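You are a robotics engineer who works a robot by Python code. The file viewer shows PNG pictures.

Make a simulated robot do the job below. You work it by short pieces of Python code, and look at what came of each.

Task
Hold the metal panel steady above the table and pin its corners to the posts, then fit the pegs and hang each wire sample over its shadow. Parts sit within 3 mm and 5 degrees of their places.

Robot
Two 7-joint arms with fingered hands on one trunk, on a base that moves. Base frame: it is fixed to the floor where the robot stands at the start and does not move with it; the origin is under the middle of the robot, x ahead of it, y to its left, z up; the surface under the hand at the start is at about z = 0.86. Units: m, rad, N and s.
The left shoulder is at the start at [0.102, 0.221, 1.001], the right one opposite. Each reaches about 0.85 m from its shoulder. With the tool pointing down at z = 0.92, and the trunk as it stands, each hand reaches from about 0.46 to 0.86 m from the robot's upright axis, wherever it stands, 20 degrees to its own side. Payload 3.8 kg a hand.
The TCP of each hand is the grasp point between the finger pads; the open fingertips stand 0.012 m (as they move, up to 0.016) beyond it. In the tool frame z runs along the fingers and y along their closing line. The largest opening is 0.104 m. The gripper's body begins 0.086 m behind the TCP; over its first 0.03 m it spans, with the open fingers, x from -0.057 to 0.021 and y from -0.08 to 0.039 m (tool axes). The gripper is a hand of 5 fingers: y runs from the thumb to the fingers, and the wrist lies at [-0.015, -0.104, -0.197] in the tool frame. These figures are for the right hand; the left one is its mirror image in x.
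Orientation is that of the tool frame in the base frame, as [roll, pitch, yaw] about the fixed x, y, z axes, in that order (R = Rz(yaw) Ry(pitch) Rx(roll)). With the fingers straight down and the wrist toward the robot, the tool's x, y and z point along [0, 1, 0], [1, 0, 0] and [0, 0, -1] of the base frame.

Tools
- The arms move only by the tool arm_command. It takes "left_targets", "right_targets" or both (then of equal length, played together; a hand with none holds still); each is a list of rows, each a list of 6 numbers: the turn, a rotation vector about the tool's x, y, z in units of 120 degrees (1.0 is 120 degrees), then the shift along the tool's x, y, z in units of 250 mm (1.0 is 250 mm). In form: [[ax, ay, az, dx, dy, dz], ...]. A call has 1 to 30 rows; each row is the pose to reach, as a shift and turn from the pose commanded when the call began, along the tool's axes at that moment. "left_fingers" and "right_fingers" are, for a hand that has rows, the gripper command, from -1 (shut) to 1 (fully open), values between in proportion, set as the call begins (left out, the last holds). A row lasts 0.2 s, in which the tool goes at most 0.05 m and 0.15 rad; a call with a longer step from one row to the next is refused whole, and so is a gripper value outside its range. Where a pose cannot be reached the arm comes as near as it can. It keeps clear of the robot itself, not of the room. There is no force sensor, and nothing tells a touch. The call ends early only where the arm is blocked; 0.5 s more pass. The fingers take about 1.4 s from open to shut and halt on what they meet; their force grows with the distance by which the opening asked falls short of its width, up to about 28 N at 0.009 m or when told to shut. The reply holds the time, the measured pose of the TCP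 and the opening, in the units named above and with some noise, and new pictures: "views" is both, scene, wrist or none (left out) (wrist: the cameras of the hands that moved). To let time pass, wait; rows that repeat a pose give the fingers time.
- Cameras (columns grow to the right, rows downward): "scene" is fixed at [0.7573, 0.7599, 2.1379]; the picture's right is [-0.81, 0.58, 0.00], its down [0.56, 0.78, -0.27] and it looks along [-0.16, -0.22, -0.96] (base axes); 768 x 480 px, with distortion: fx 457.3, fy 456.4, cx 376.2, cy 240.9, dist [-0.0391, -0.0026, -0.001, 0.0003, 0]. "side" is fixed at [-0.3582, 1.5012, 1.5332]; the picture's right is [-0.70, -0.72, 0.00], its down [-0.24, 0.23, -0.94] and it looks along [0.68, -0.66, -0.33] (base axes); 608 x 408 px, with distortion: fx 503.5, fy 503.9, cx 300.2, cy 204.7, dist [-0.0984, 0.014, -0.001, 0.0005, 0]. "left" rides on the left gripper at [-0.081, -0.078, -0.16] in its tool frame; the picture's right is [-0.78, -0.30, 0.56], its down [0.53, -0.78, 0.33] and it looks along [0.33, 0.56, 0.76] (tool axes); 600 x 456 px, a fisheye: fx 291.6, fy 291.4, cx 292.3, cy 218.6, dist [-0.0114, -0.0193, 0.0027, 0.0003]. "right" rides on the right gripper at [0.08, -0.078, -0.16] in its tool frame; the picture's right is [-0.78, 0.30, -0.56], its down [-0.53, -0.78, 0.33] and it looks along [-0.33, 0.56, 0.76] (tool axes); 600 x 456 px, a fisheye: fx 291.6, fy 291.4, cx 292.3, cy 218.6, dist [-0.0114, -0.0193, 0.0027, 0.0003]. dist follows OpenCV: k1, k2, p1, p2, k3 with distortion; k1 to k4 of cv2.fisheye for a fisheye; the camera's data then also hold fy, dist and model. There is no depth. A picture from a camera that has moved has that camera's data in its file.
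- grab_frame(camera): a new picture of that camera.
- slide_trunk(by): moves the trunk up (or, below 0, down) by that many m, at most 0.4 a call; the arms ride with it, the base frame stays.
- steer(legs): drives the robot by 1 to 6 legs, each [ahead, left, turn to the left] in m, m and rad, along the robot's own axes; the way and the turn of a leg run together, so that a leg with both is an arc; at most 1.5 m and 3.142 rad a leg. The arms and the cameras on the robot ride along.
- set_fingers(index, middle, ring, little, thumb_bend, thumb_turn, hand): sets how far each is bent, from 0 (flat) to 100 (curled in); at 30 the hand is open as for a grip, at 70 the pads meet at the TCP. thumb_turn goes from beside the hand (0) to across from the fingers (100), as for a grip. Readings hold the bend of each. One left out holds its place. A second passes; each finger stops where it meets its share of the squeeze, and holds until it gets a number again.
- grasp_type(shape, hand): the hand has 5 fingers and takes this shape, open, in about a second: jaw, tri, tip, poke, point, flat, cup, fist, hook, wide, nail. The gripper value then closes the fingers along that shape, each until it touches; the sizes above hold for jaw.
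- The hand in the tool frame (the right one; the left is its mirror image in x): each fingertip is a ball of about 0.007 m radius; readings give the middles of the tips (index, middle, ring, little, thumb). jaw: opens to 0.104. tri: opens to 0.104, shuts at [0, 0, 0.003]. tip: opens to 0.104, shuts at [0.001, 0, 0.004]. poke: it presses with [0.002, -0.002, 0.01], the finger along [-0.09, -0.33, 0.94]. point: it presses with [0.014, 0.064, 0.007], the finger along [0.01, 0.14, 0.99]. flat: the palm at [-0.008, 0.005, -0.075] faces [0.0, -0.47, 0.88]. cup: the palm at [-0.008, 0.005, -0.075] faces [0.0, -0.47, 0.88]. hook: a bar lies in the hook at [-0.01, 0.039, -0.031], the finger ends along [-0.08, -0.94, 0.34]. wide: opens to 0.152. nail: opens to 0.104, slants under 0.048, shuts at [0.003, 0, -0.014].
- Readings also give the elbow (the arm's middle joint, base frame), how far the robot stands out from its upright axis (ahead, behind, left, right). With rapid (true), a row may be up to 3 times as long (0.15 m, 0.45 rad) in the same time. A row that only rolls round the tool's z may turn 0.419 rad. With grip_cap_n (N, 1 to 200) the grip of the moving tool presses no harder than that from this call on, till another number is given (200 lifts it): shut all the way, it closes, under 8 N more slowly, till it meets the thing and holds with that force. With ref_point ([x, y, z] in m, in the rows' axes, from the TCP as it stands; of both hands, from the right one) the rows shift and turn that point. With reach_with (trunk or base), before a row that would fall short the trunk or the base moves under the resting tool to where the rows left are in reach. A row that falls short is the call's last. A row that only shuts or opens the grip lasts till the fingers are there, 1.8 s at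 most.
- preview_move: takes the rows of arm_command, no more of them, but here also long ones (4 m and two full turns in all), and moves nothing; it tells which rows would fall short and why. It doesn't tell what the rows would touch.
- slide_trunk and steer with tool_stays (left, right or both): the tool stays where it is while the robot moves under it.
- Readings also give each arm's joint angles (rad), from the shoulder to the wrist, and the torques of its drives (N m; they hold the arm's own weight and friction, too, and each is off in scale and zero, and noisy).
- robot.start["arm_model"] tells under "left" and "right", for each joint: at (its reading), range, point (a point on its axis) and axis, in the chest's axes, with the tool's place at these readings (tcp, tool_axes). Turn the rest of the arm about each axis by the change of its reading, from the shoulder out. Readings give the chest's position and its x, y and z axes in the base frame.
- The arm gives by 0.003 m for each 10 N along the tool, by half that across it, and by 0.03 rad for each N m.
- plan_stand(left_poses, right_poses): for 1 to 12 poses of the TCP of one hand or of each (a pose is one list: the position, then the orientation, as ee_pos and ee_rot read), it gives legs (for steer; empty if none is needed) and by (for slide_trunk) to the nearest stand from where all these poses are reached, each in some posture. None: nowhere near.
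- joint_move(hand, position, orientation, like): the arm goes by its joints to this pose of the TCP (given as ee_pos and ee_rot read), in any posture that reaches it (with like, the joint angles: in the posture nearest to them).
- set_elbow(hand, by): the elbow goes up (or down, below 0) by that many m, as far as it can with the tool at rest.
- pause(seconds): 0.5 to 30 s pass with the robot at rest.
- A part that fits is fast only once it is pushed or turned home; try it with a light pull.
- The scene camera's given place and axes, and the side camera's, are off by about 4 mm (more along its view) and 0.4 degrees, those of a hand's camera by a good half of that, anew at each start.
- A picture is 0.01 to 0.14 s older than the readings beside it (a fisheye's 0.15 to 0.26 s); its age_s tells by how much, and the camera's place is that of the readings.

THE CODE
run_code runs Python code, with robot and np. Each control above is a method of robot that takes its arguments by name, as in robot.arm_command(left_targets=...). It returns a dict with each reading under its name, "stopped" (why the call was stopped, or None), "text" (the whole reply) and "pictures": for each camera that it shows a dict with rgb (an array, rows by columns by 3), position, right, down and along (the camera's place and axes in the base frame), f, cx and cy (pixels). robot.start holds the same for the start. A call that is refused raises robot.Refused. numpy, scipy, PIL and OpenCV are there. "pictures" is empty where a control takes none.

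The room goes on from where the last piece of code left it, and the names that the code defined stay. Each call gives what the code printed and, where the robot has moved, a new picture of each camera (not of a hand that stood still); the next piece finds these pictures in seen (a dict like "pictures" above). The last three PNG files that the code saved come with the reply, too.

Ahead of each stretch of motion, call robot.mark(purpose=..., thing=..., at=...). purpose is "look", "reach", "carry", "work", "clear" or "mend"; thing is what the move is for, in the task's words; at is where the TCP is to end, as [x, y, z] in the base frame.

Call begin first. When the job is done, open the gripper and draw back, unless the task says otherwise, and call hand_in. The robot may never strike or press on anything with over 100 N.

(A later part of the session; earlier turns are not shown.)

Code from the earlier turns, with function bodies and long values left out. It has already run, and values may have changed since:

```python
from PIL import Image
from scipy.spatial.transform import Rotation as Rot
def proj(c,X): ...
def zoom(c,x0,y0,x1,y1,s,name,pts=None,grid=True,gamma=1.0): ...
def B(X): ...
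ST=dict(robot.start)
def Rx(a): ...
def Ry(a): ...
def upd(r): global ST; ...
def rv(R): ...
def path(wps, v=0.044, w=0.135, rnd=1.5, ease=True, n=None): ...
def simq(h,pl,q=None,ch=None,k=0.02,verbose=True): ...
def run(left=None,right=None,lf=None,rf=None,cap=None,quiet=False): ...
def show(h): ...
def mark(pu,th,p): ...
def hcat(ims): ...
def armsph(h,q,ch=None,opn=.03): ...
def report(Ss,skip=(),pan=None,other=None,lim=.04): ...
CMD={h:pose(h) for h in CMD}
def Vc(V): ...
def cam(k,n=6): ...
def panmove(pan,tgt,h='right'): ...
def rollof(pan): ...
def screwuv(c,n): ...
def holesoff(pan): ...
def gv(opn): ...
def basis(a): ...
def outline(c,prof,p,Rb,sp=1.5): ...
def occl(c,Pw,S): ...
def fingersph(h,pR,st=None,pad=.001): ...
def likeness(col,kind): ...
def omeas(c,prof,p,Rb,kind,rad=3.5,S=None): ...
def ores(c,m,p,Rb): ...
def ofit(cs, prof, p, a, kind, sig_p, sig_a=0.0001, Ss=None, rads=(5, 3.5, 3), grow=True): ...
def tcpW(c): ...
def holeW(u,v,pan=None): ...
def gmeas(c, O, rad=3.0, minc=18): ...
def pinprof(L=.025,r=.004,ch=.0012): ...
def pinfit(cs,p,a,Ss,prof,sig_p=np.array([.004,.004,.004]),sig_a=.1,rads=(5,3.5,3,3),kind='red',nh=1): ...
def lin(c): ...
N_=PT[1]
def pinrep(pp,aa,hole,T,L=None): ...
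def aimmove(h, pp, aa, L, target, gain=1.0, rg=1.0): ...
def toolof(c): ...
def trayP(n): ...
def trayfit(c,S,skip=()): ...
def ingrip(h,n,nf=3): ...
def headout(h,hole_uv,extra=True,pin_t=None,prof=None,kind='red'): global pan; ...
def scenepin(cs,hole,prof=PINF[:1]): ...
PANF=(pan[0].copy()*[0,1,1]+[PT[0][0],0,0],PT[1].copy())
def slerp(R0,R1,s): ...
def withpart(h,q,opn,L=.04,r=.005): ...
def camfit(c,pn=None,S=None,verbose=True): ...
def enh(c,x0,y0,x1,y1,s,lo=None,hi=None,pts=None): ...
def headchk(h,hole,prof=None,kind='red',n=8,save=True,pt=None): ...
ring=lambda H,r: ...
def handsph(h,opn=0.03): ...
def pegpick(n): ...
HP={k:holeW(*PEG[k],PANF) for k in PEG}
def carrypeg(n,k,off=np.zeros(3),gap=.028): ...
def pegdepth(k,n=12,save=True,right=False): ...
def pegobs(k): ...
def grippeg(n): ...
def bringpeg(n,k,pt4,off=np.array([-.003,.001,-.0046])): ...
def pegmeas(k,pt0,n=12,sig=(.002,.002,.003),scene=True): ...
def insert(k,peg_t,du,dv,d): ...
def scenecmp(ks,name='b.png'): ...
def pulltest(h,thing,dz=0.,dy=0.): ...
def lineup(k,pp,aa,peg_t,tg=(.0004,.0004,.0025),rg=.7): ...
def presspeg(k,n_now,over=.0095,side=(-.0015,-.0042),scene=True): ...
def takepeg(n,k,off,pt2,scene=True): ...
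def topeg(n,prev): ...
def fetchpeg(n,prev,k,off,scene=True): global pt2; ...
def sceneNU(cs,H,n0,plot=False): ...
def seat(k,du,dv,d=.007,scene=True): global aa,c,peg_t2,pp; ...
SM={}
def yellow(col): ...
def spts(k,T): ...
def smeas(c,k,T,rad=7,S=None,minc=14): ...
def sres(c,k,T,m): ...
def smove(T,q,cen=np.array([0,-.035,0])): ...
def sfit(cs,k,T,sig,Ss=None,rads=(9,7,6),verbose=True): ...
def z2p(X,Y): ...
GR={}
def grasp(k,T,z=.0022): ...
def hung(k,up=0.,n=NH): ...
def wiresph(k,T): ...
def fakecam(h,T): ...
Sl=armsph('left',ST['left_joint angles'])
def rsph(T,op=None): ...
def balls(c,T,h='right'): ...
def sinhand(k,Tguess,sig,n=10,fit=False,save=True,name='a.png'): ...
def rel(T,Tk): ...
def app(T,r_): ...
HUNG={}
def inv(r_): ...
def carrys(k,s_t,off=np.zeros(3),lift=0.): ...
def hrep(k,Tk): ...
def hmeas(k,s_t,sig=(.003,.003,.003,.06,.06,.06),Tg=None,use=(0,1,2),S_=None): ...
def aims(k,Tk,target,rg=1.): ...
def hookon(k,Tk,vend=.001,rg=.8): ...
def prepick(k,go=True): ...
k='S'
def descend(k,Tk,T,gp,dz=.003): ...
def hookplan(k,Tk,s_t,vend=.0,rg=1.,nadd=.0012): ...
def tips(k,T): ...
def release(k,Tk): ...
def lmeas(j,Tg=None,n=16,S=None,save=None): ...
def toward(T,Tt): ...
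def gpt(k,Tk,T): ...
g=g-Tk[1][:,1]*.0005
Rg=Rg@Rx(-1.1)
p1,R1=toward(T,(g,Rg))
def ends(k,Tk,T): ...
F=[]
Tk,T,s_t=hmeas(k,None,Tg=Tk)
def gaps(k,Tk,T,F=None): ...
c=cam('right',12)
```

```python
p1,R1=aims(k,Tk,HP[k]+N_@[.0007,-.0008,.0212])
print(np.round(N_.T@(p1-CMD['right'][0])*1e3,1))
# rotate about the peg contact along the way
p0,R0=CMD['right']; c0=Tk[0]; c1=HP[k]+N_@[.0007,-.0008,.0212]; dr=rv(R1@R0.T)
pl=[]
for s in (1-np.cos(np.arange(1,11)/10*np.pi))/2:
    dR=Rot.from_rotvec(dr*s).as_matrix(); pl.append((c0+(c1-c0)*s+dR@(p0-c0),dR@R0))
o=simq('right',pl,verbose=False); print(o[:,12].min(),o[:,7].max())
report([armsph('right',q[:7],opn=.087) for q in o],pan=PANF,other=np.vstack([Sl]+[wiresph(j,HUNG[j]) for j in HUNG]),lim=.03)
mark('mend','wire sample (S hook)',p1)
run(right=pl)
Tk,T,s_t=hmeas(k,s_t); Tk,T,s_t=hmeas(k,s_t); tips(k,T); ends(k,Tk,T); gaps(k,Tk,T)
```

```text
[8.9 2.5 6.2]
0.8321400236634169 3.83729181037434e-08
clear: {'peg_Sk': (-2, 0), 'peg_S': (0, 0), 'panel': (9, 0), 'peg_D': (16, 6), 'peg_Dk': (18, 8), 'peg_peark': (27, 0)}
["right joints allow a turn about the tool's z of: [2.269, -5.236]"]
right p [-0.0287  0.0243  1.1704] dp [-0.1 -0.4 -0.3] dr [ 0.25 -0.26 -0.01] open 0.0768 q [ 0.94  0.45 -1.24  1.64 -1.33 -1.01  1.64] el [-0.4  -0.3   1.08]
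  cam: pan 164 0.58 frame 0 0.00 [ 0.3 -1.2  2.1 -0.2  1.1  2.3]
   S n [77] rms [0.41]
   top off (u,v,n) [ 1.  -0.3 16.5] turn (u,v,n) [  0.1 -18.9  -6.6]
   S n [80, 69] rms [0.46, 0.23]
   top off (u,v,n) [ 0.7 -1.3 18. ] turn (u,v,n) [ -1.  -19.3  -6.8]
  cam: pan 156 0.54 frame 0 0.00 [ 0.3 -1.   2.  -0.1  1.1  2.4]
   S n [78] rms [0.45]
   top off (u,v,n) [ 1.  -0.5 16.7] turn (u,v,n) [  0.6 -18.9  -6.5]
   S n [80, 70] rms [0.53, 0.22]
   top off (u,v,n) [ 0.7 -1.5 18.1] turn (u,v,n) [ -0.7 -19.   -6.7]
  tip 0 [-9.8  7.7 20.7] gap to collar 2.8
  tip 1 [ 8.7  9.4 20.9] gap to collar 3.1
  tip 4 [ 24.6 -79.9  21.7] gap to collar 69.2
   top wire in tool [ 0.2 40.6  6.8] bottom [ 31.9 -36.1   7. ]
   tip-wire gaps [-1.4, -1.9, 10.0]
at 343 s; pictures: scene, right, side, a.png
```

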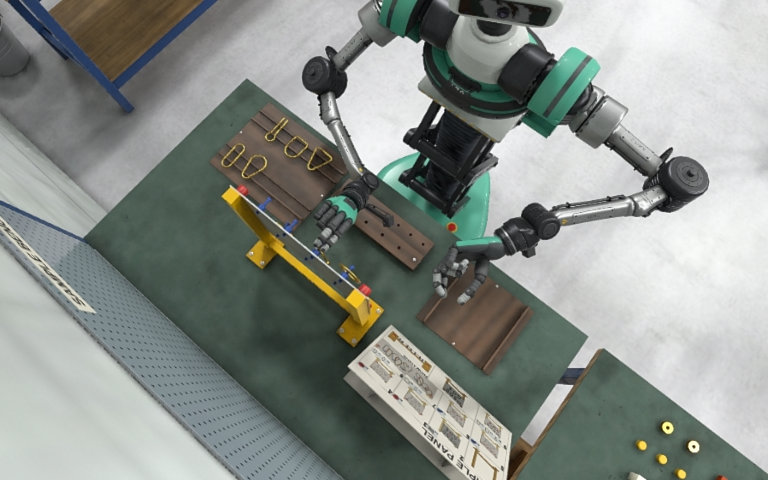

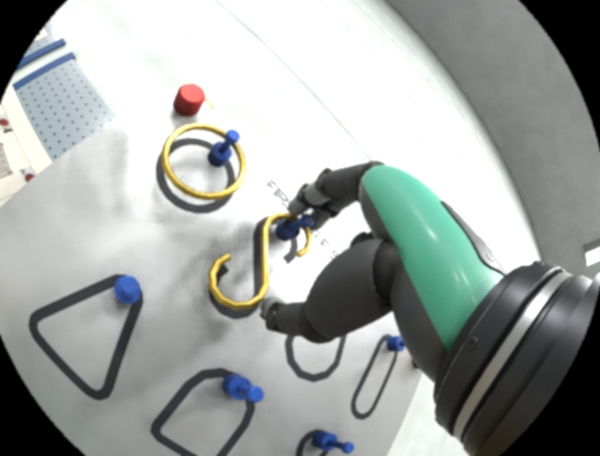

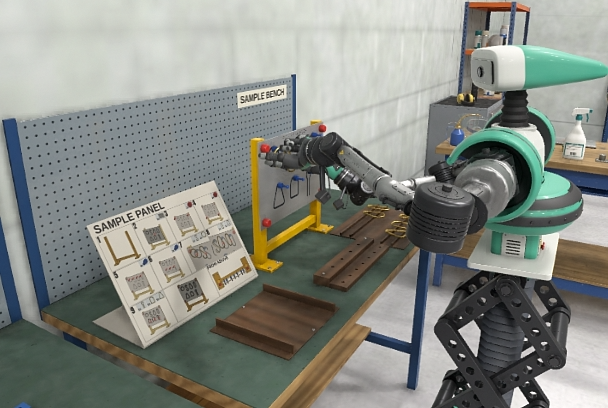

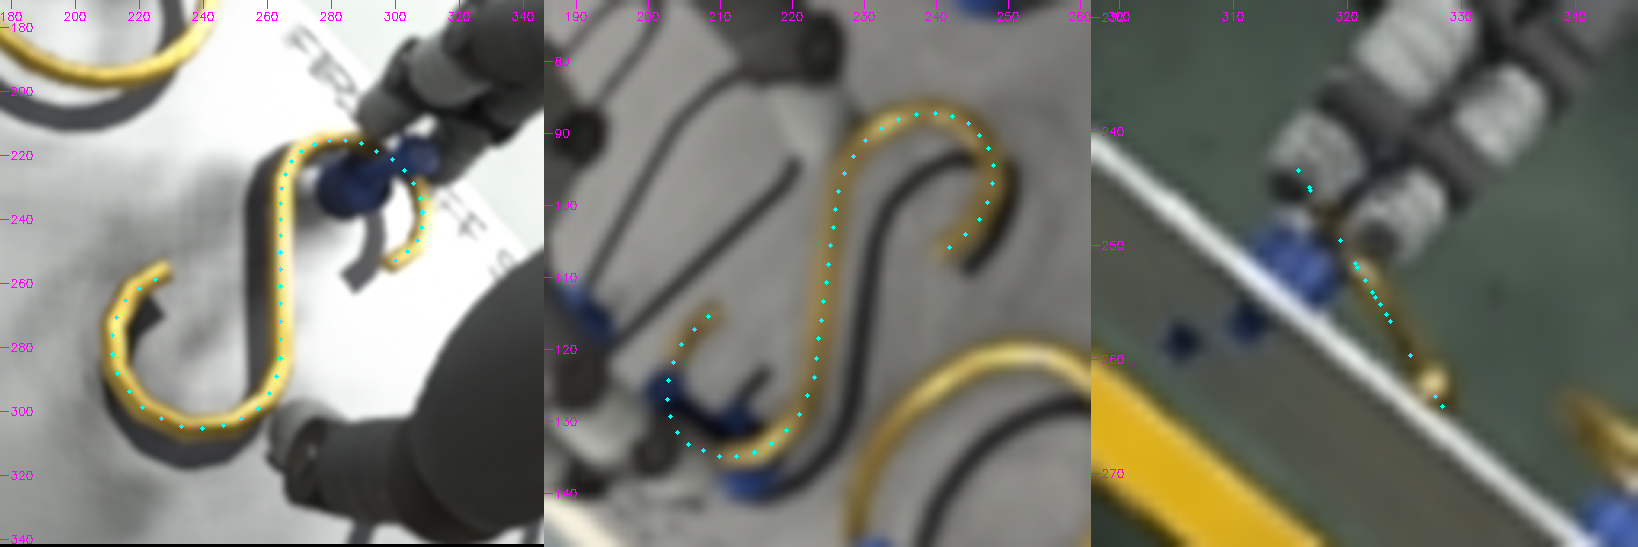

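```python
p,R=CMD['right']; b=p+N_[:,2]*.028
mark('mend','wire sample (S hook)',b)
run(right=[(p,R),(p,R)]+path([(p,R),(b,R,.014)],rnd=1),rf=gv(.096))
upd(robot.pause(seconds=1.0))
Tk,T,s_=hmeas(k,None,Tg=(Tk[0],N_@Ry(-19))); Tk,T,s_=hmeas(k,None,Tg=Tk)
Q=SM['S'][0]; print(np.round(Q*1e3,1).tolist())
```

```text
["right joints allow a turn about the tool's z of: [2.094, -5.236]"]
right p [-0.0562  0.0258  1.1707] dp [ 0.4  1.  -0. ] dr [-0.09  0.18  0.09] open 0.0955 q [ 0.91  0.49 -1.25  1.75 -1.31 -1.04  1.56] el [-0.41 -0.31  1.08]
  cam: pan 174 0.55 frame 0 0.00 [-0.7 -2.4  1.5  0.2  0.4  2.9]
   S n [81] rms [0.33]
   top off (u,v,n) [ 0.7 -1.6 18.2] turn (u,v,n) [  0.5 -19.4   0.5]
   S n [81, 79] rms [0.34, 0.28]
   top off (u,v,n) [ 0.7 -1.6 18.2] turn (u,v,n) [  0.3 -19.    0.5]
  cam: pan 174 0.55 frame 0 0.00 [-0.7 -2.4  1.5  0.2  0.4  2.9]
   S n [81] rms [0.34]
   top off (u,v,n) [ 0.8 -1.6 18.2] turn (u,v,n) [  0.5 -19.4   0.5]
   S n [81, 79] rms [0.34, 0.28]
   top off (u,v,n) [ 0.7 -1.6 18.2] turn (u,v,n) [  0.3 -19.    0.5]
[[15.8, -16.0], [16.1, -14.0], [16.4, -12.0], [16.4, -10.0], [16.3, -8.0], [15.7, -6.1], [14.8, -4.3], [13.9, -2.5], [12.8, -0.8], [11.6, 0.8], [10.0, 2.0], [8.3, 3.1], [6.5, 4.0], [4.6, 4.6], [2.7, 5.3], [0.7, 5.8], [-1.2, 5.4], [-3.1, 4.8], [-5.0, 4.2], [-7.0, 3.6], [-8.9, 2.9], [-10.6, 2.0], [-11.9, 0.4], [-13.2, -1.1], [-14.4, -2.8], [-15.3, -4.5], [-16.0, -6.4], [-16.6, -8.3], [-16.8, -10.3], [-16.7, -12.3], [-16.4, -14.3], [-15.8, -16.3], [-15.0, -18.1], [-14.2, -20.0], [-13.2, -21.7], [-12.0, -23.3], [-10.7, -24.8], [-9.4, -26.3], [-8.0, -27.8], [-6.7, -29.4], [-5.5, -30.9], [-4.2, -32.5], [-2.9, -34.0], [-1.6, -35.6], [-0.3, -37.1], [1.0, -38.6], [2.4, -40.1], [3.7, -41.7], [5.0, -43.2], [6.3, -44.7], [7.6, -46.3], [8.9, -47.8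], [10.2, -49.3], [11.5, -50.9], [12.8, -52.4], [13.8, -54.1], [14.6, -55.9], [15.4, -57.8], [16.0, -59.7], [16.4, -61.7], [16.5, -63.7], [16.1, -65.7], [15.7, -67.6], [15.1, -69.5], [14.1, -71.3], [12.8, -72.9], [11.7, -74.5], [10.3, -75.9], [8.6, -77.0], [6.9, -78.0], [5.0, -78.8], [3.1, -79.3], [1.1, -79.7], [-0.9, -79.6], [-2.8, -79.2], [-4.8, -78.9], [-6.8, -78.4], [-8.6, -77.4], [-10.3, -76.4], [-11.8, -75.1], [-13.1, -73.5], [-14.3, -71.9], [-15.2, -70.2], [-15.9, -68.3], [-16.6, -66.4], [-16.7, -64.4], [-16.6, -62.4], [-16.4, -60.4], [-16.0, -58.4]]
at 346 s; pictures: scene, right, side, a.png
```

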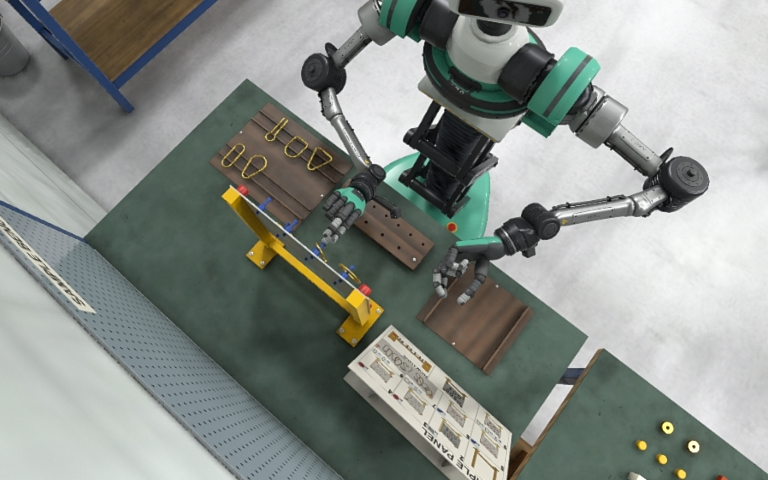

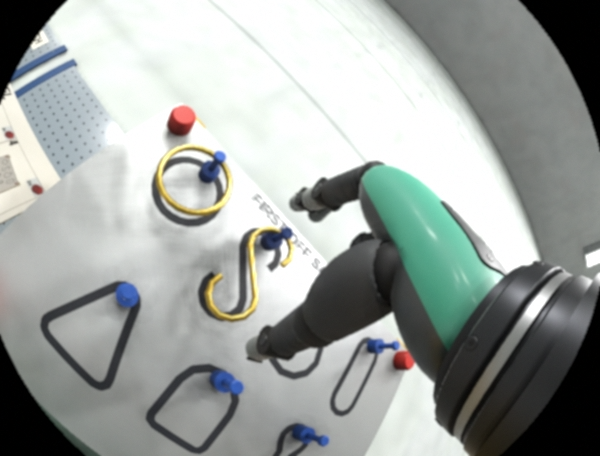

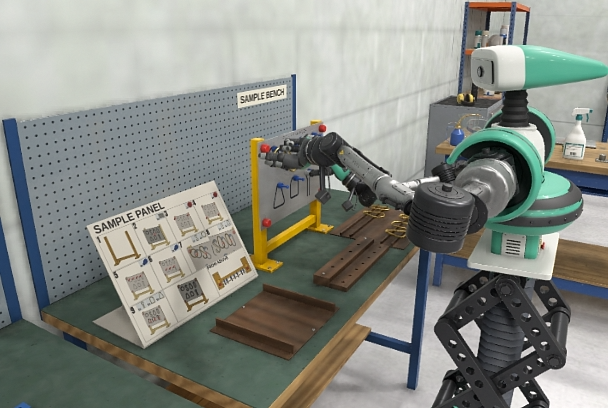

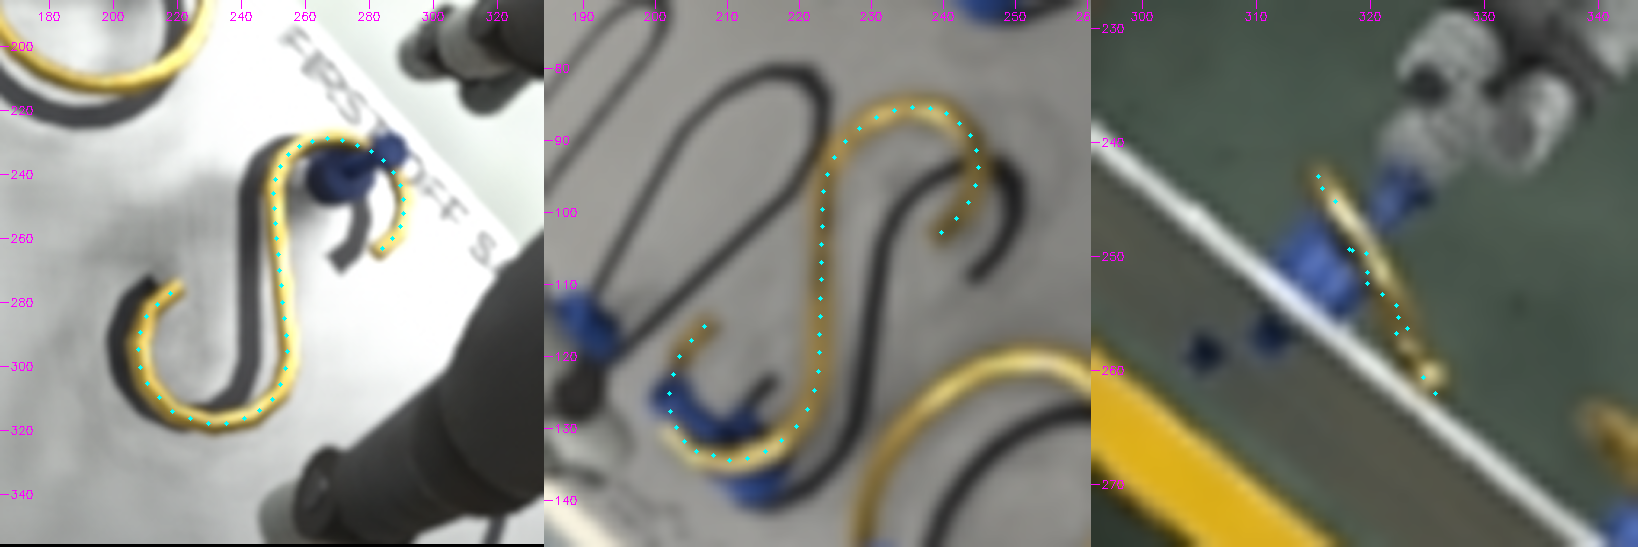

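```python
MLAT=np.array([[0,-1,0],[-1,0,0],[0,0,-1.]])
Rl=N_@Ry(-14)@MLAT; gl=HP[k]+N_@[.0011,-.0126,.0195]
pre=gl-Rl[:,2]*.034
pl=path([CMD['right'],(pre,Rl)],rnd=1.5)
pl2=path([(pre,Rl),(gl,Rl,.012)],rnd=1)
o=simq('right',pl+pl2); 
oth=np.vstack([Sl,wiresph('ring',HUNG['ring'])])
report([armsph('right',q[:7],opn=.096 if i<3 else .045) for i,q in enumerate(o[:len(pl)])],pan=PANF,other=np.r_[oth,wiresph(k,Tk)],lim=.03)
report([armsph('right',q[:7],opn=.045) for q in o[len(pl):]],pan=PANF,other=oth,lim=.03)
print(len(pl))
```

```text
[ 0.92  0.51 -1.24  1.79 -1.24 -0.97  1.39] err 0.000 0.00 elbow [-0.41 -0.31  1.08] m 0.72
[ 0.97  0.55 -1.24  1.86 -1.05 -0.87  1.06] err 0.000 0.00 elbow [-0.41 -0.32  1.09] m 0.65
[ 1.06  0.58 -1.27  1.91 -0.79 -0.83  0.71] err 0.000 0.00 elbow [-0.4  -0.33  1.11] m 0.60
[ 1.18  0.59 -1.33  1.94 -0.52 -0.86  0.37] err 0.000 0.00 elbow [-0.38 -0.33  1.14] m 0.57
[ 1.31  0.57 -1.39  1.95 -0.26 -0.92  0.06] err 0.000 0.00 elbow [-0.37 -0.33  1.17] m 0.57
[ 1.38  0.55 -1.42  1.94 -0.12 -0.97 -0.11] err 0.000 0.00 elbow [-0.36 -0.32  1.19] m 0.57
[ 1.37  0.54 -1.4   1.88 -0.12 -0.92 -0.12] err 0.000 0.00 elbow [-0.36 -0.32  1.19] m 0.63
[ 1.37  0.54 -1.39  1.83 -0.11 -0.87 -0.14] err 0.000 0.00 elbow [-0.36 -0.32  1.18] m 0.69
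clear: {'peg_Sk': (8, 4), 'arm': (16, 11), 'peg_ringk': (20, 11), 'peg_Dk': (22, 0), 'peg_S': (28, 5)}
clear: {'arm': (0, 2), 'panel': (1, 3), 'peg_S': (12, 3), 'peg_ringk': (12, 3), 'peg_Sk': (15, 3), 'peg_ring': (20, 3)}
12
at 346 s; pictures: none, as the robot has not moved
```

```python
mark('mend','wire sample (S hook)',gl)
run(right=pl,rf=gv(.045))
Tk,T,s_=hmeas(k,None,Tg=Tk); Tk,T,s_=hmeas(k,None,Tg=Tk); print(ST['right_fingertips'])
S=armsph('right',o[-1,:7],opn=.045); Wr=wiresph('ring',HUNG['ring'])
D=np.linalg.norm(S[:,None,:3]-Wr[None,:,:3],axis=2)-S[:,None,3]-Wr[None,:,3]
for i in np.argsort(D.min(1))[:4]: print(i,np.round(Rl.T@(S[i,:3]-gl)*1e3),S[i,3],np.round(D[i].min()*1e3,1))
print('left hand',(np.linalg.norm(S[:,None,:3]-Sl[None,:,:3],axis=2)-S[:,None,3]-Sl[None,:,3]).min())
```

```text
["right joints allow a turn about the tool's z of: [2.967, -3.665]"]
right p [-0.0541  0.0441  1.1961] dp [-1.  -0.7 -0.9] dr [-0.27  0.02  0.11] open 0.0452 q [ 1.47  0.56 -1.51  1.94 -0.11 -0.98 -0.04] el [-0.36 -0.33  1.21]
  cam: pan 203 0.73 frame 49 0.88 [2.2 1.6 0.6 0.8 0.  6.2]
   S n [79] rms [0.49]
   top off (u,v,n) [ 0.5 -1.3 16.1] turn (u,v,n) [  1.8 -18.    0.4]
   S n [79, 53] rms [0.52, 0.21]
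   top off (u,v,n) [ 0.6 -1.6 17.9] turn (u,v,n) [  0.2 -19.7   1. ]
  cam: pan 202 0.73 frame 49 0.89 [2.2 1.6 0.6 0.8 0.  6.2]
   S n [79] rms [0.51]
   top off (u,v,n) [ 0.5 -1.3 16.1] turn (u,v,n) [  1.9 -18.    0.4]
   S n [79, 53] rms [0.54, 0.19]
   top off (u,v,n) [ 0.6 -1.6 17.9] turn (u,v,n) [  0.2 -19.7   1. ]
[[0.009, 0.0304, 0.0039], [-0.0085, 0.0288, 0.0038], [-0.0254, -0.0067, -0.0553], [-0.0367, -0.0089, -0.0605], [-0.0002, -0.0315, 0.0032]]
1 [10. 39. -9.] 0.008 1.6
6 [-8. 43. -9.] 0.008 2.1
7 [ -9.  47. -34.] 0.01 8.2
2 [  9.  39. -34.] 0.01 10.5
left hand 0.1634164328189761
at 349 s; pictures: scene, right, side, a.png
```

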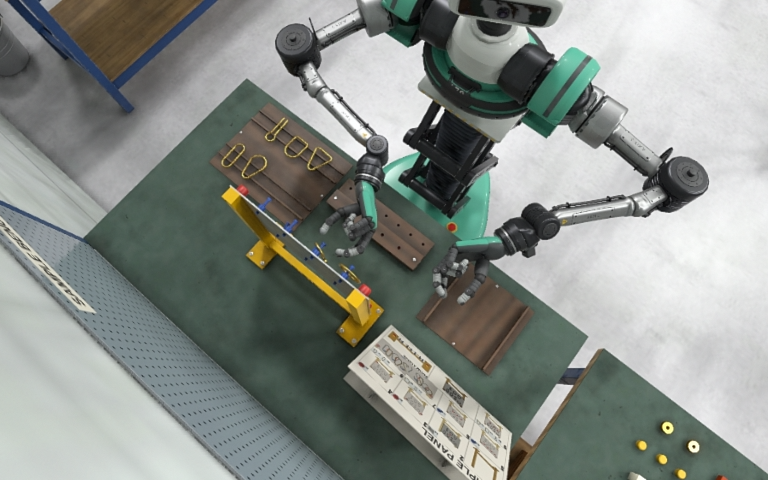

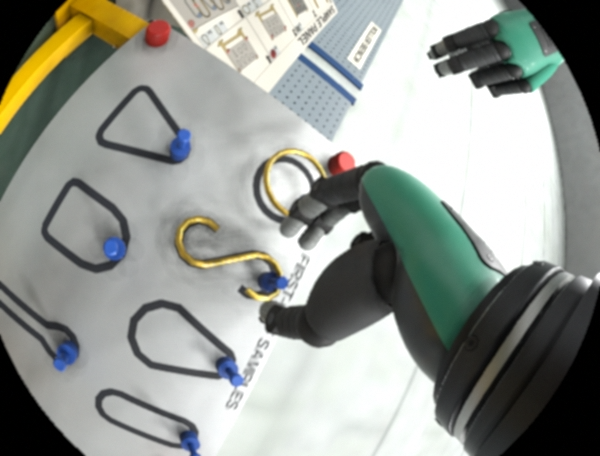

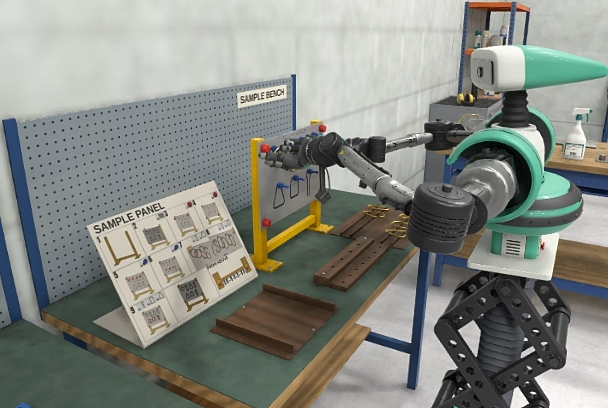

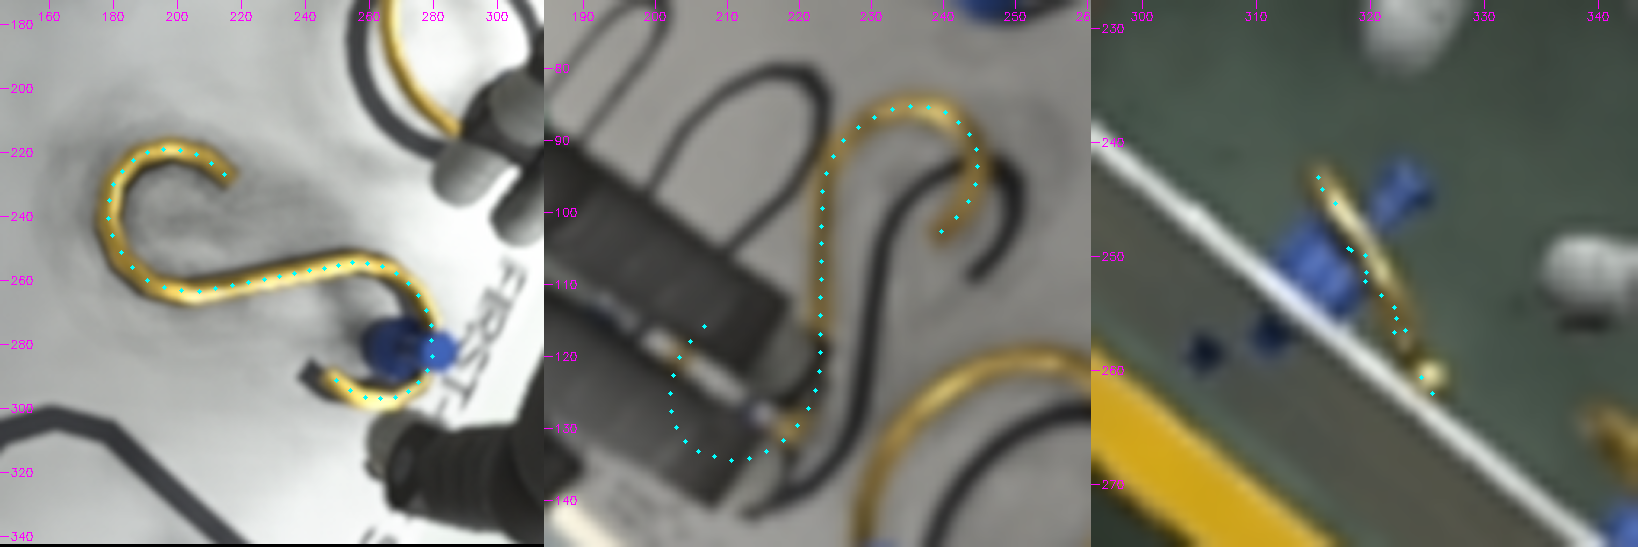

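```python
gl=HP[k]+N_@[.0006,-.0126,.0198]
p1,R1=toward(T,(gl,Rl)); print(np.round(N_.T@(p1-gl)*1e3,1))
run(right=path([CMD['right'],(p1-Rl[:,2]*.008,R1,.012),(p1,R1,.005)],rnd=1))
def lat(k,Tk,T,pts):
    print('   wire pts in tool',[np.round(T[1].T@(Tk[0]+Tk[1]@np.r_[np.array(a)/1e3,0]-T[0])*1e3,1).tolist() for a in pts])
LS=[(-14.2,-20),(-14,-2.3),(16.4,-11)]
Tk,T,s_=hmeas(k,None,Tg=Tk); Tk,T,s_=hmeas(k,None,Tg=Tk); tips(k,T); lat(k,Tk,T,LS); gaps(k,Tk,T); print(ST['right_fingertips'])
```

```text
[-0.2 -2.4  3.5]
["right joints allow a turn about the tool's z of: [2.793, -3.491]"]
right p [-0.0244  0.0374  1.1959] dp [-0.5  0.2  1.2] dr [0.03 0.06 0.13] open 0.0452 q [ 1.46  0.55 -1.5   1.84 -0.12 -0.9  -0.04] el [-0.36 -0.32  1.2 ]
  cam: pan 191 0.92 frame 21 0.99 [1.  1.8 1.7 3.3 0.9 2. ]
   S n [75] rms [0.31]
   top off (u,v,n) [ 0.6 -1.4 17.8] turn (u,v,n) [  0.5 -19.2   0.7]
   S n [75, 47] rms [0.32, 0.13]
   top off (u,v,n) [ 0.5 -1.4 17.8] turn (u,v,n) [  0.1 -19.4   0.9]
  cam: pan 189 0.90 frame 21 0.98 [1.  1.8 1.7 3.3 0.8 1.9]
   S n [75] rms [0.31]
   top off (u,v,n) [ 0.5 -1.4 17.8] turn (u,v,n) [  0.5 -19.2   0.7]
   S n [75, 47] rms [0.32, 0.13]
   top off (u,v,n) [ 0.5 -1.5 17.8] turn (u,v,n) [  0.1 -19.4   0.9]
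  tip 0 [-29.  -20.7   9. ] gap to collar 20.6
  tip 1 [-27.5  -3.2   9.5] gap to collar 12.7
  tip 4 [ 30.9 -11.6  24.6] gap to collar 21.0
   wire pts in tool [[10.0, 13.4, 3.9], [-7.7, 13.5, 3.8], [0.4, -16.9, 1.0]]
   tip-wire gaps [5.9, 4.7, 5.3]
[[0.009, 0.0304, 0.0039], [-0.0085, 0.0288, 0.0038], [-0.0254, -0.0067, -0.0553], [-0.0367, -0.0089, -0.0605], [-0.0002, -0.0315, 0.0032]]
at 351 s; pictures: scene, right, side, a.png
```

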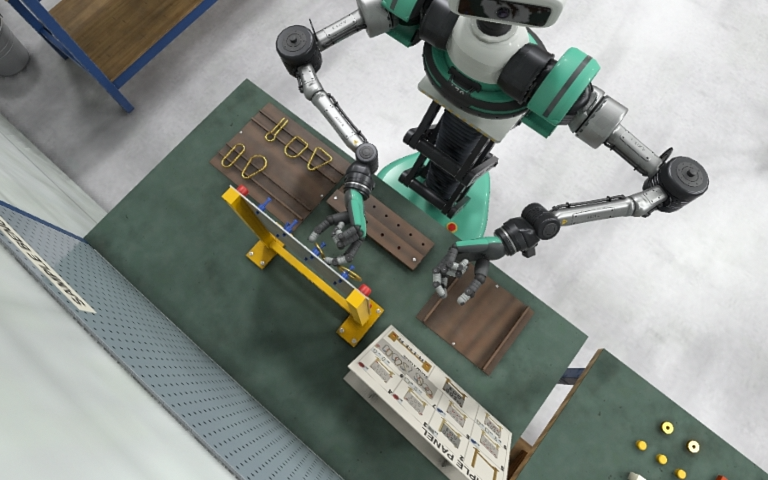

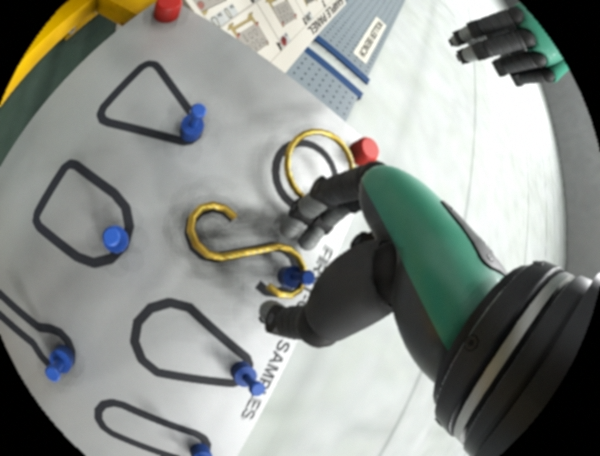

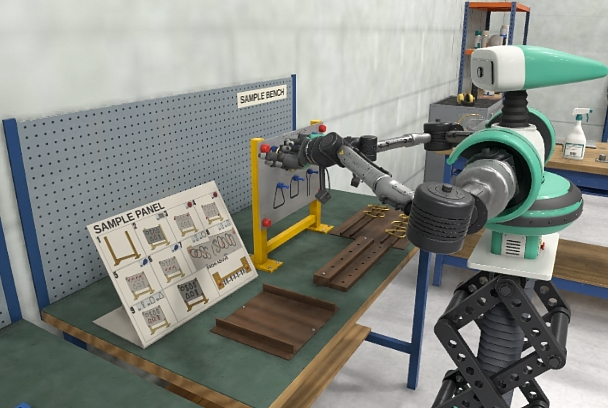

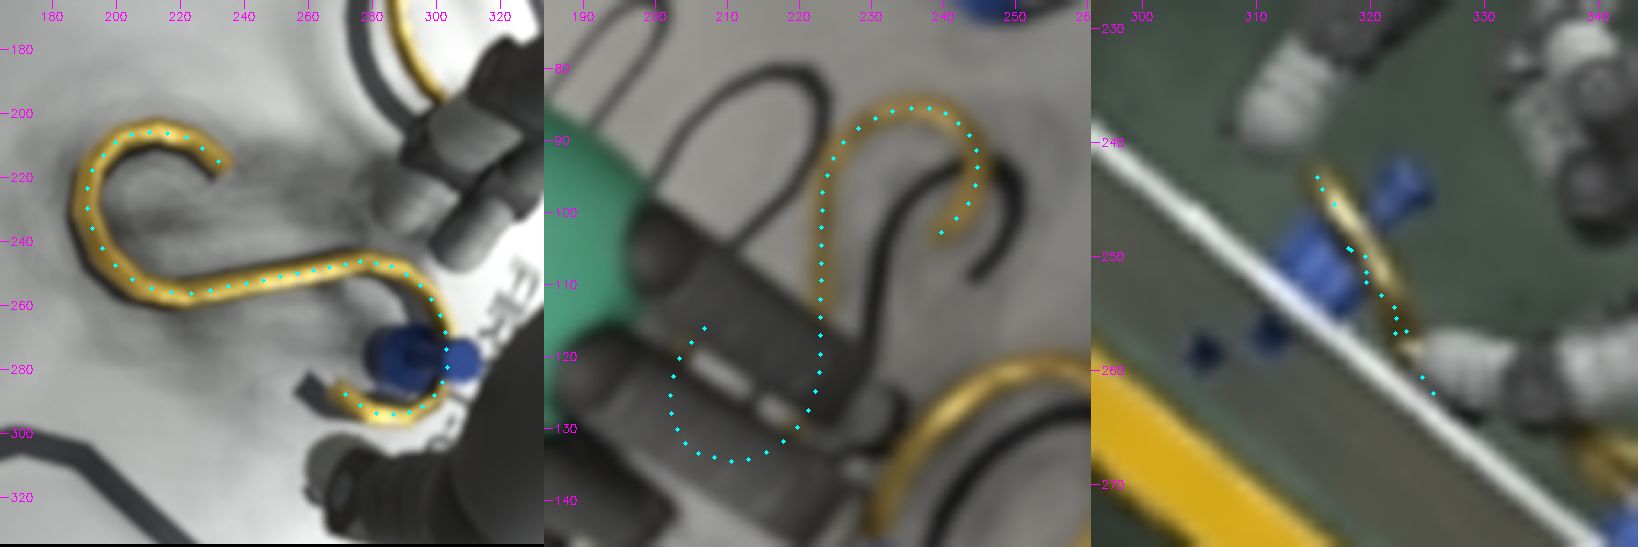

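```python
print(k); show('right')
Tk,T,s_=hmeas(k,None,Tg=Tk); tips(k,T); lat(k,Tk,T,LS); gaps(k,Tk,T)
```

```text
S
right p [-0.0244  0.0374  1.1959] dp [-0.5  0.2  1.2] dr [0.03 0.06 0.13] open 0.0452 q [ 1.46  0.55 -1.5   1.84 -0.12 -0.9  -0.04] el [-0.36 -0.32  1.2 ]
  cam: pan 191 0.92 frame 21 1.00 [1.  1.8 1.7 3.3 0.9 2. ]
   S n [75] rms [0.32]
   top off (u,v,n) [ 0.6 -1.4 17.8] turn (u,v,n) [  0.5 -19.2   0.7]
   S n [75, 47] rms [0.32, 0.13]
   top off (u,v,n) [ 0.5 -1.4 17.8] turn (u,v,n) [  0.1 -19.4   0.9]
  tip 0 [-29.  -20.7   9. ] gap to collar 20.6
  tip 1 [-27.5  -3.2   9.5] gap to collar 12.6
  tip 4 [ 30.9 -11.6  24.6] gap to collar 21.0
   wire pts in tool [[10.0, 13.4, 3.9], [-7.7, 13.5, 3.8], [0.4, -16.9, 1.0]]
   tip-wire gaps [5.9, 4.7, 5.3]
at 351 s; pictures: a.png
```

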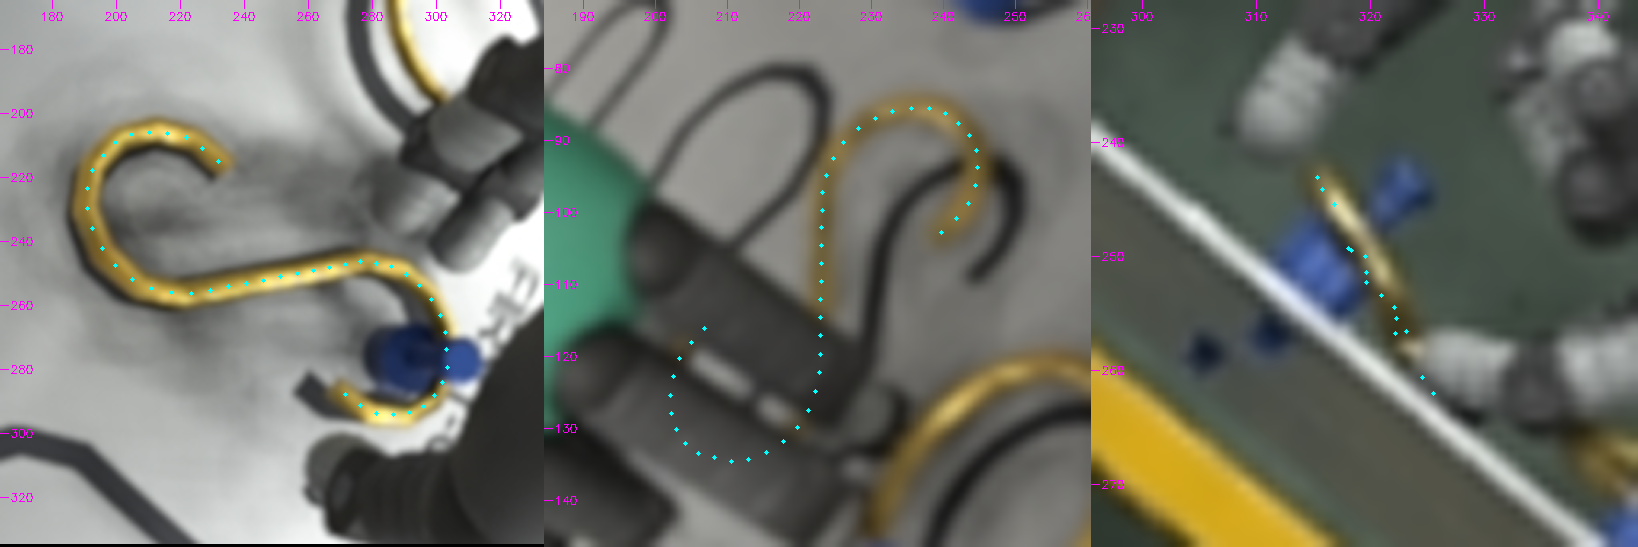

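```python
p,R=CMD['right']; p1=p+R@[.0007,0,.0016]
mark('mend','wire sample (S hook)',p1)
run(right=[(p1,R)])
Tk,T,s_=hmeas(k,None,Tg=Tk); tips(k,T); lat(k,Tk,T,LS)
zl=(T[1].T@(Tk[0]+Tk[1]@[-.014,-.011,0]-T[0]))[2]
if zl<.0033:
    run(right=[CMD['right']],rf=-1,cap=4)
    Tk,T,s_t=hmeas(k,None,Tg=Tk); Tk,T,s_t=hmeas(k,None,Tg=Tk); tips(k,T); lat(k,Tk,T,LS); gaps(k,Tk,T); print(ST['right_fingertips'])
```

```text
["right joints allow a turn about the tool's z of: [2.793, -3.491]"]
right p [-0.0224  0.0362  1.1952] dp [-0.1 -0.6  1.2] dr [-0.02  0.   -0.04] open 0.0452 q [ 1.46  0.55 -1.5   1.84 -0.12 -0.89 -0.03] el [-0.36 -0.32  1.2 ]
  cam: pan 192 0.92 frame 22 0.83 [2.9 2.  1.6 3.8 1.5 4. ]
   S n [74] rms [0.33]
   top off (u,v,n) [ 0.5 -1.4 17.4] turn (u,v,n) [  0.1 -19.3   0.9]
   S n [74, 47] rms [0.34, 0.12]
   top off (u,v,n) [ 0.5 -1.4 17.4] turn (u,v,n) [ -0.2 -19.3   1. ]
  tip 0 [-28.7 -20.6   8.5] gap to collar 20.4
  tip 1 [-27.2  -3.1   9.1] gap to collar 12.3
  tip 4 [ 31.2 -11.5  24.2] gap to collar 21.0
   wire pts in tool [[10.1, 13.7, 3.7], [-7.6, 13.8, 3.7], [0.4, -16.6, 0.9]]
at 351 s; pictures: scene, side, a.png
```

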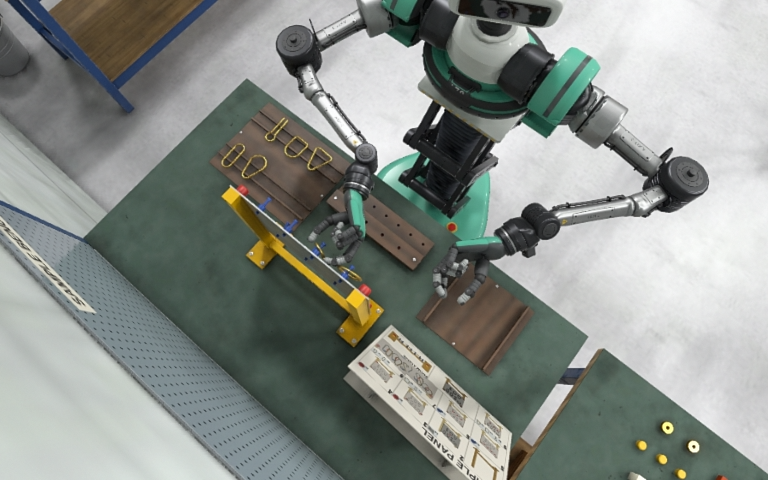

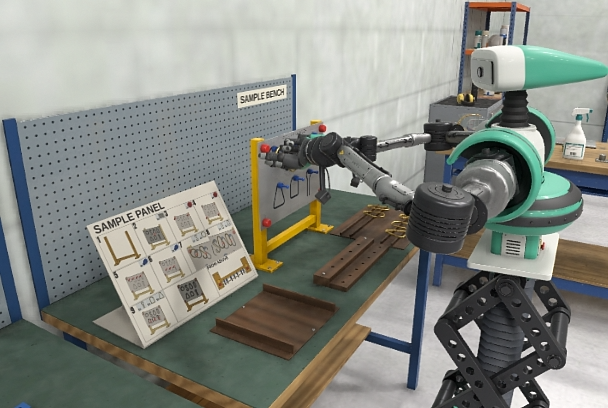

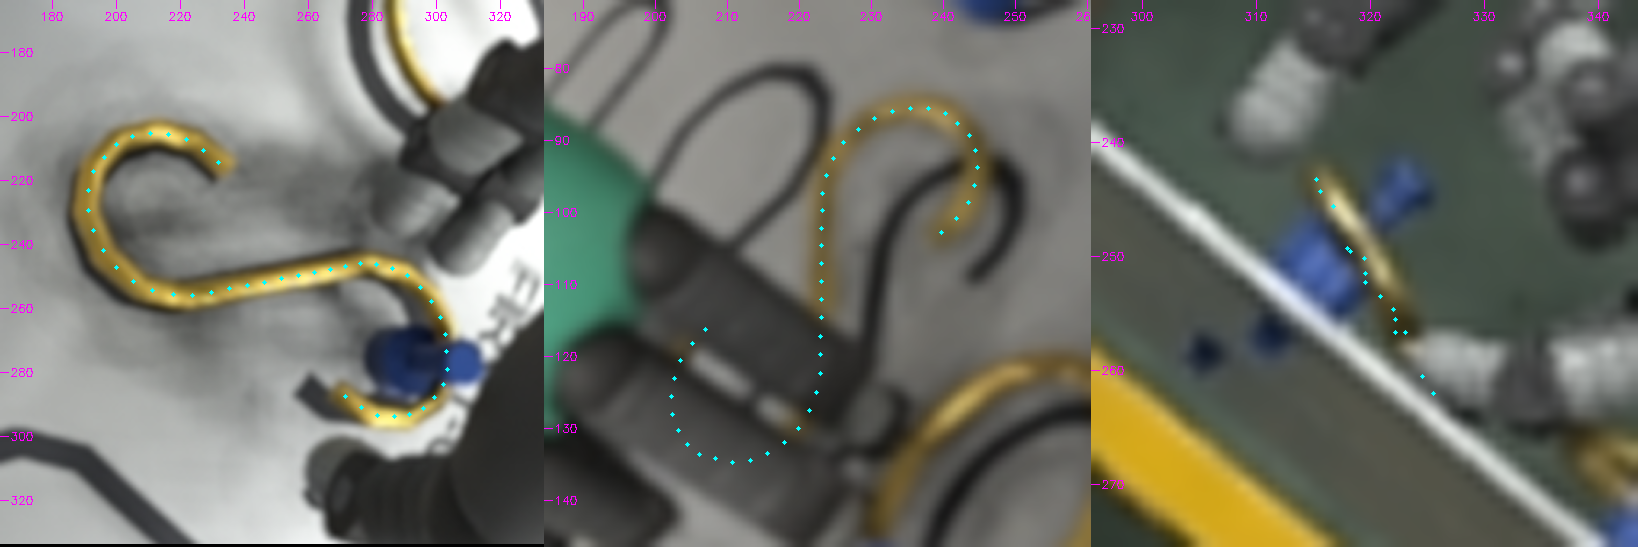

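```python
upd(robot.pause(seconds=0.5)); show('right')
Tk,T,s_=hmeas(k,None,Tg=Tk); tips(k,T); lat(k,Tk,T,LS); print(ST['right_fingertips'])
c=camfit(cam('right',12)); cs=cam('scene',24)
Image.fromarray(hcat([zoom(c,250,170,350,330,5,None,balls(c,toolof(c))),zoom(cs,300,225,365,290,12.3,None,None)])).save('b.png')
```

```text
right p [-0.0224  0.0362  1.195 ] dp [-0.1 -0.6  1. ] dr [0.11 0.08 0.01] open 0.0452 q [ 1.46  0.55 -1.5   1.84 -0.12 -0.89 -0.03] el [-0.36 -0.32  1.2 ]
  cam: pan 190 0.89 frame 20 0.93 [1.1 2.4 1.6 3.1 1.4 3.6]
   S n [76] rms [0.35]
   top off (u,v,n) [ 0.5 -1.4 17.5] turn (u,v,n) [  0.  -19.2   0.9]
   S n [76, 46] rms [0.36, 0.12]
   top off (u,v,n) [ 0.5 -1.4 17.5] turn (u,v,n) [ -0.2 -19.1   1. ]
  tip 0 [-27.6 -21.9   7.6] gap to collar 20.2
  tip 1 [-26.   -4.4   8.1] gap to collar 11.4
  tip 4 [ 32.4 -12.8  23.2] gap to collar 22.1
   wire pts in tool [[8.7, 14.6, 2.3], [-9.0, 14.7, 2.4], [-0.9, -15.7, -0.4]]
[[0.009, 0.0304, 0.0039], [-0.0085, 0.0288, 0.0038], [-0.0254, -0.0067, -0.0553], [-0.0367, -0.0089, -0.0605], [-0.0002, -0.0315, 0.0032]]
  cam: pan 190 0.89 frame 20 0.92 [1.1 2.4 1.6 3.1 1.4 3.6]
at 352 s; pictures: scene, side, a.png, b.png
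```

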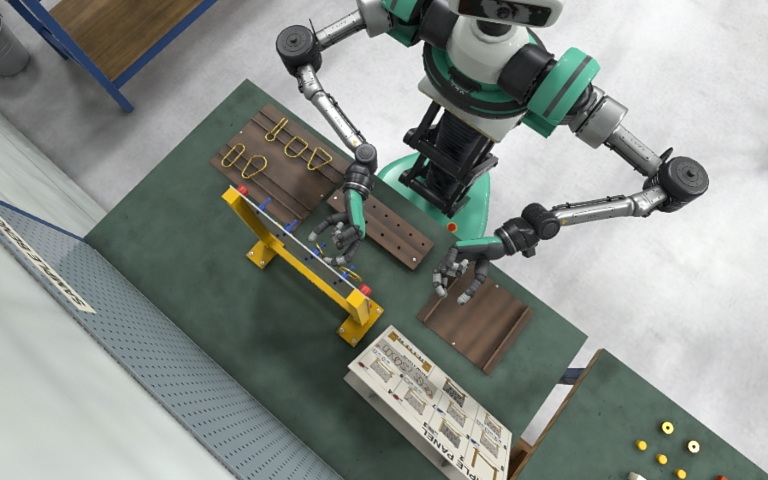

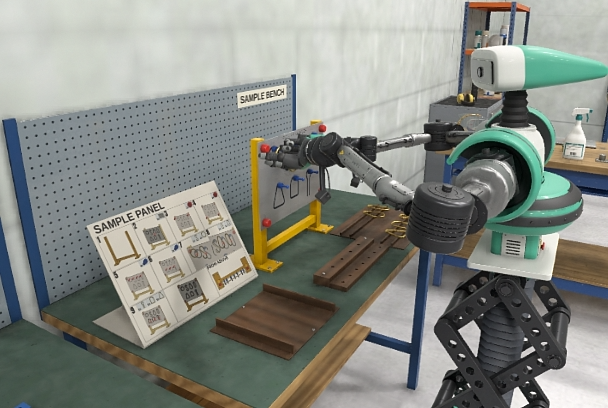

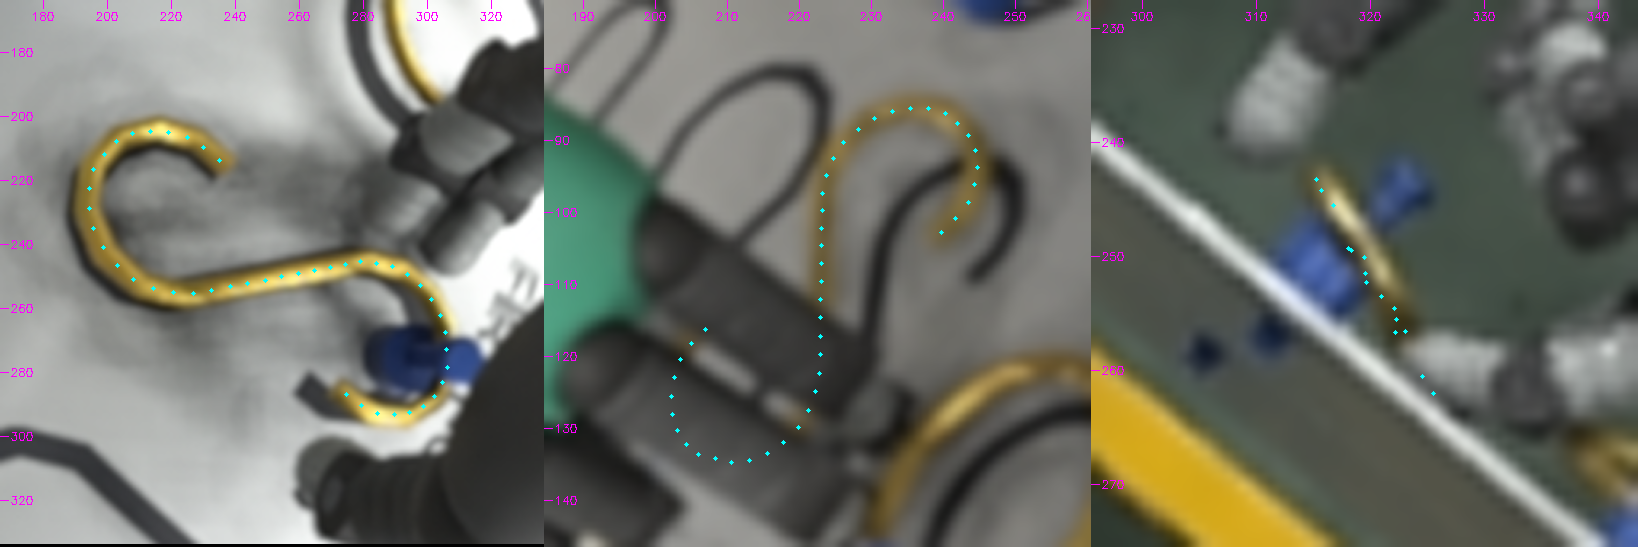

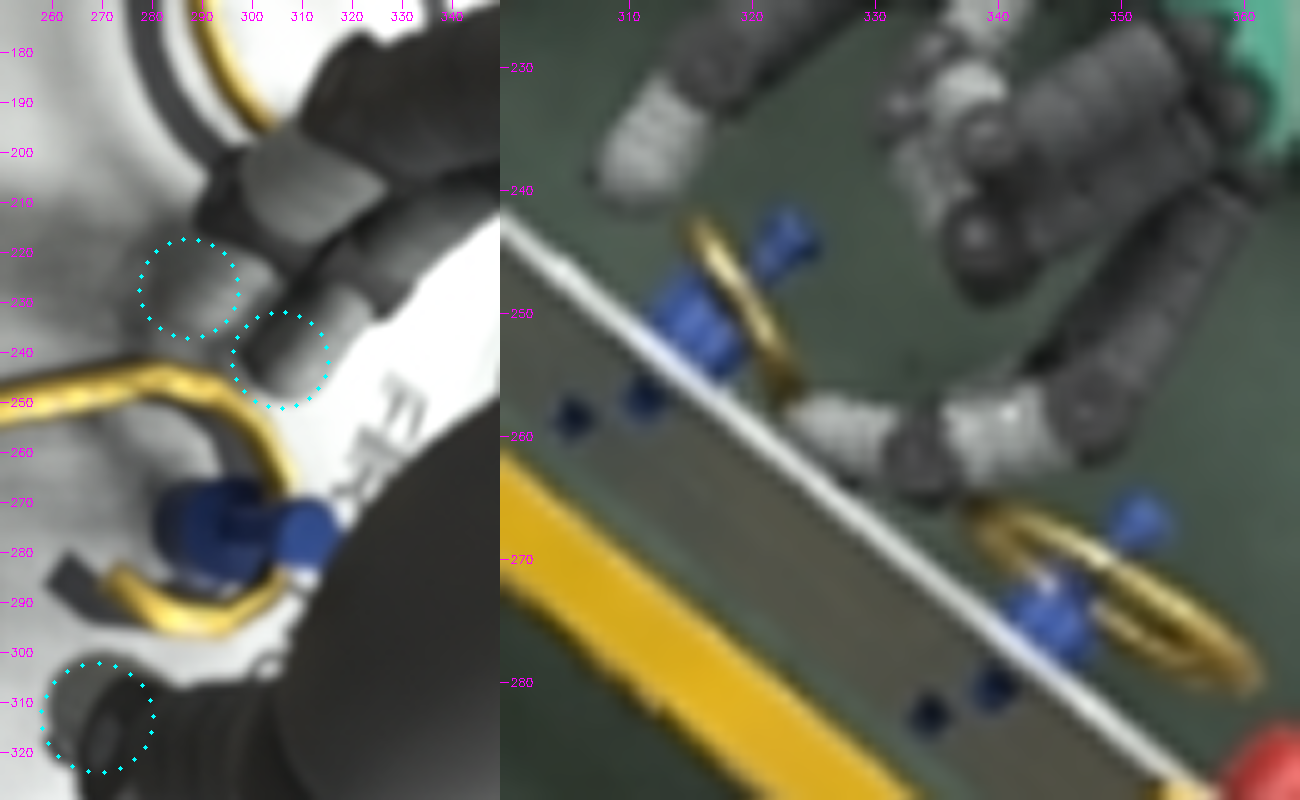

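```python
def anymeas(j,Tg=None,cams=('left',),save='b.png',sig=(.003,.001,.003,.06,.1,.06)):
    SA=armsph('right',ST['right_joint angles'],opn=ST['right_opening']); cs_=[];Ss=[]
    for nm in cams:
        if nm=='left': cs_.append(camfit(cam('left',16),S=SA,verbose=False)); Ss.append(SA)
        else:
            c=camfit(cam('right',12),verbose=False); cs_.append(c); Ss.append(rsph(toolof(c)))
    sig=list(sig)
    if j=='ring': sig[5]=1e-4
    Tj,ms=sfit(cs_,j,Tg or hung(j),sig,Ss,rads=(9,7,6)); hrep(j,Tj)
    if save:
        ims=[]
        for c_ in cs_+[cam('scene',24)]:
            uv=proj(c_,B(spts(j,Tj))); u,v=uv.mean(0); w=max(np.ptp(uv,axis=0).max()*.7,20)
            ims.append(zoom(c_,u-w,v-w,u+w,v+w,280/w,None,uv[::3]))
        Image.fromarray(hcat(ims)).save(save)
    return Tj
Tr=anymeas('ring',cams=('left','right'))
```

```text
ring n [78, 53] rms [0.26, 0.29]
   top off (u,v,n) [-0.3 -0.3 20.8] turn (u,v,n) [0.8 9.1 0. ]
at 352 s; pictures: b.png
```

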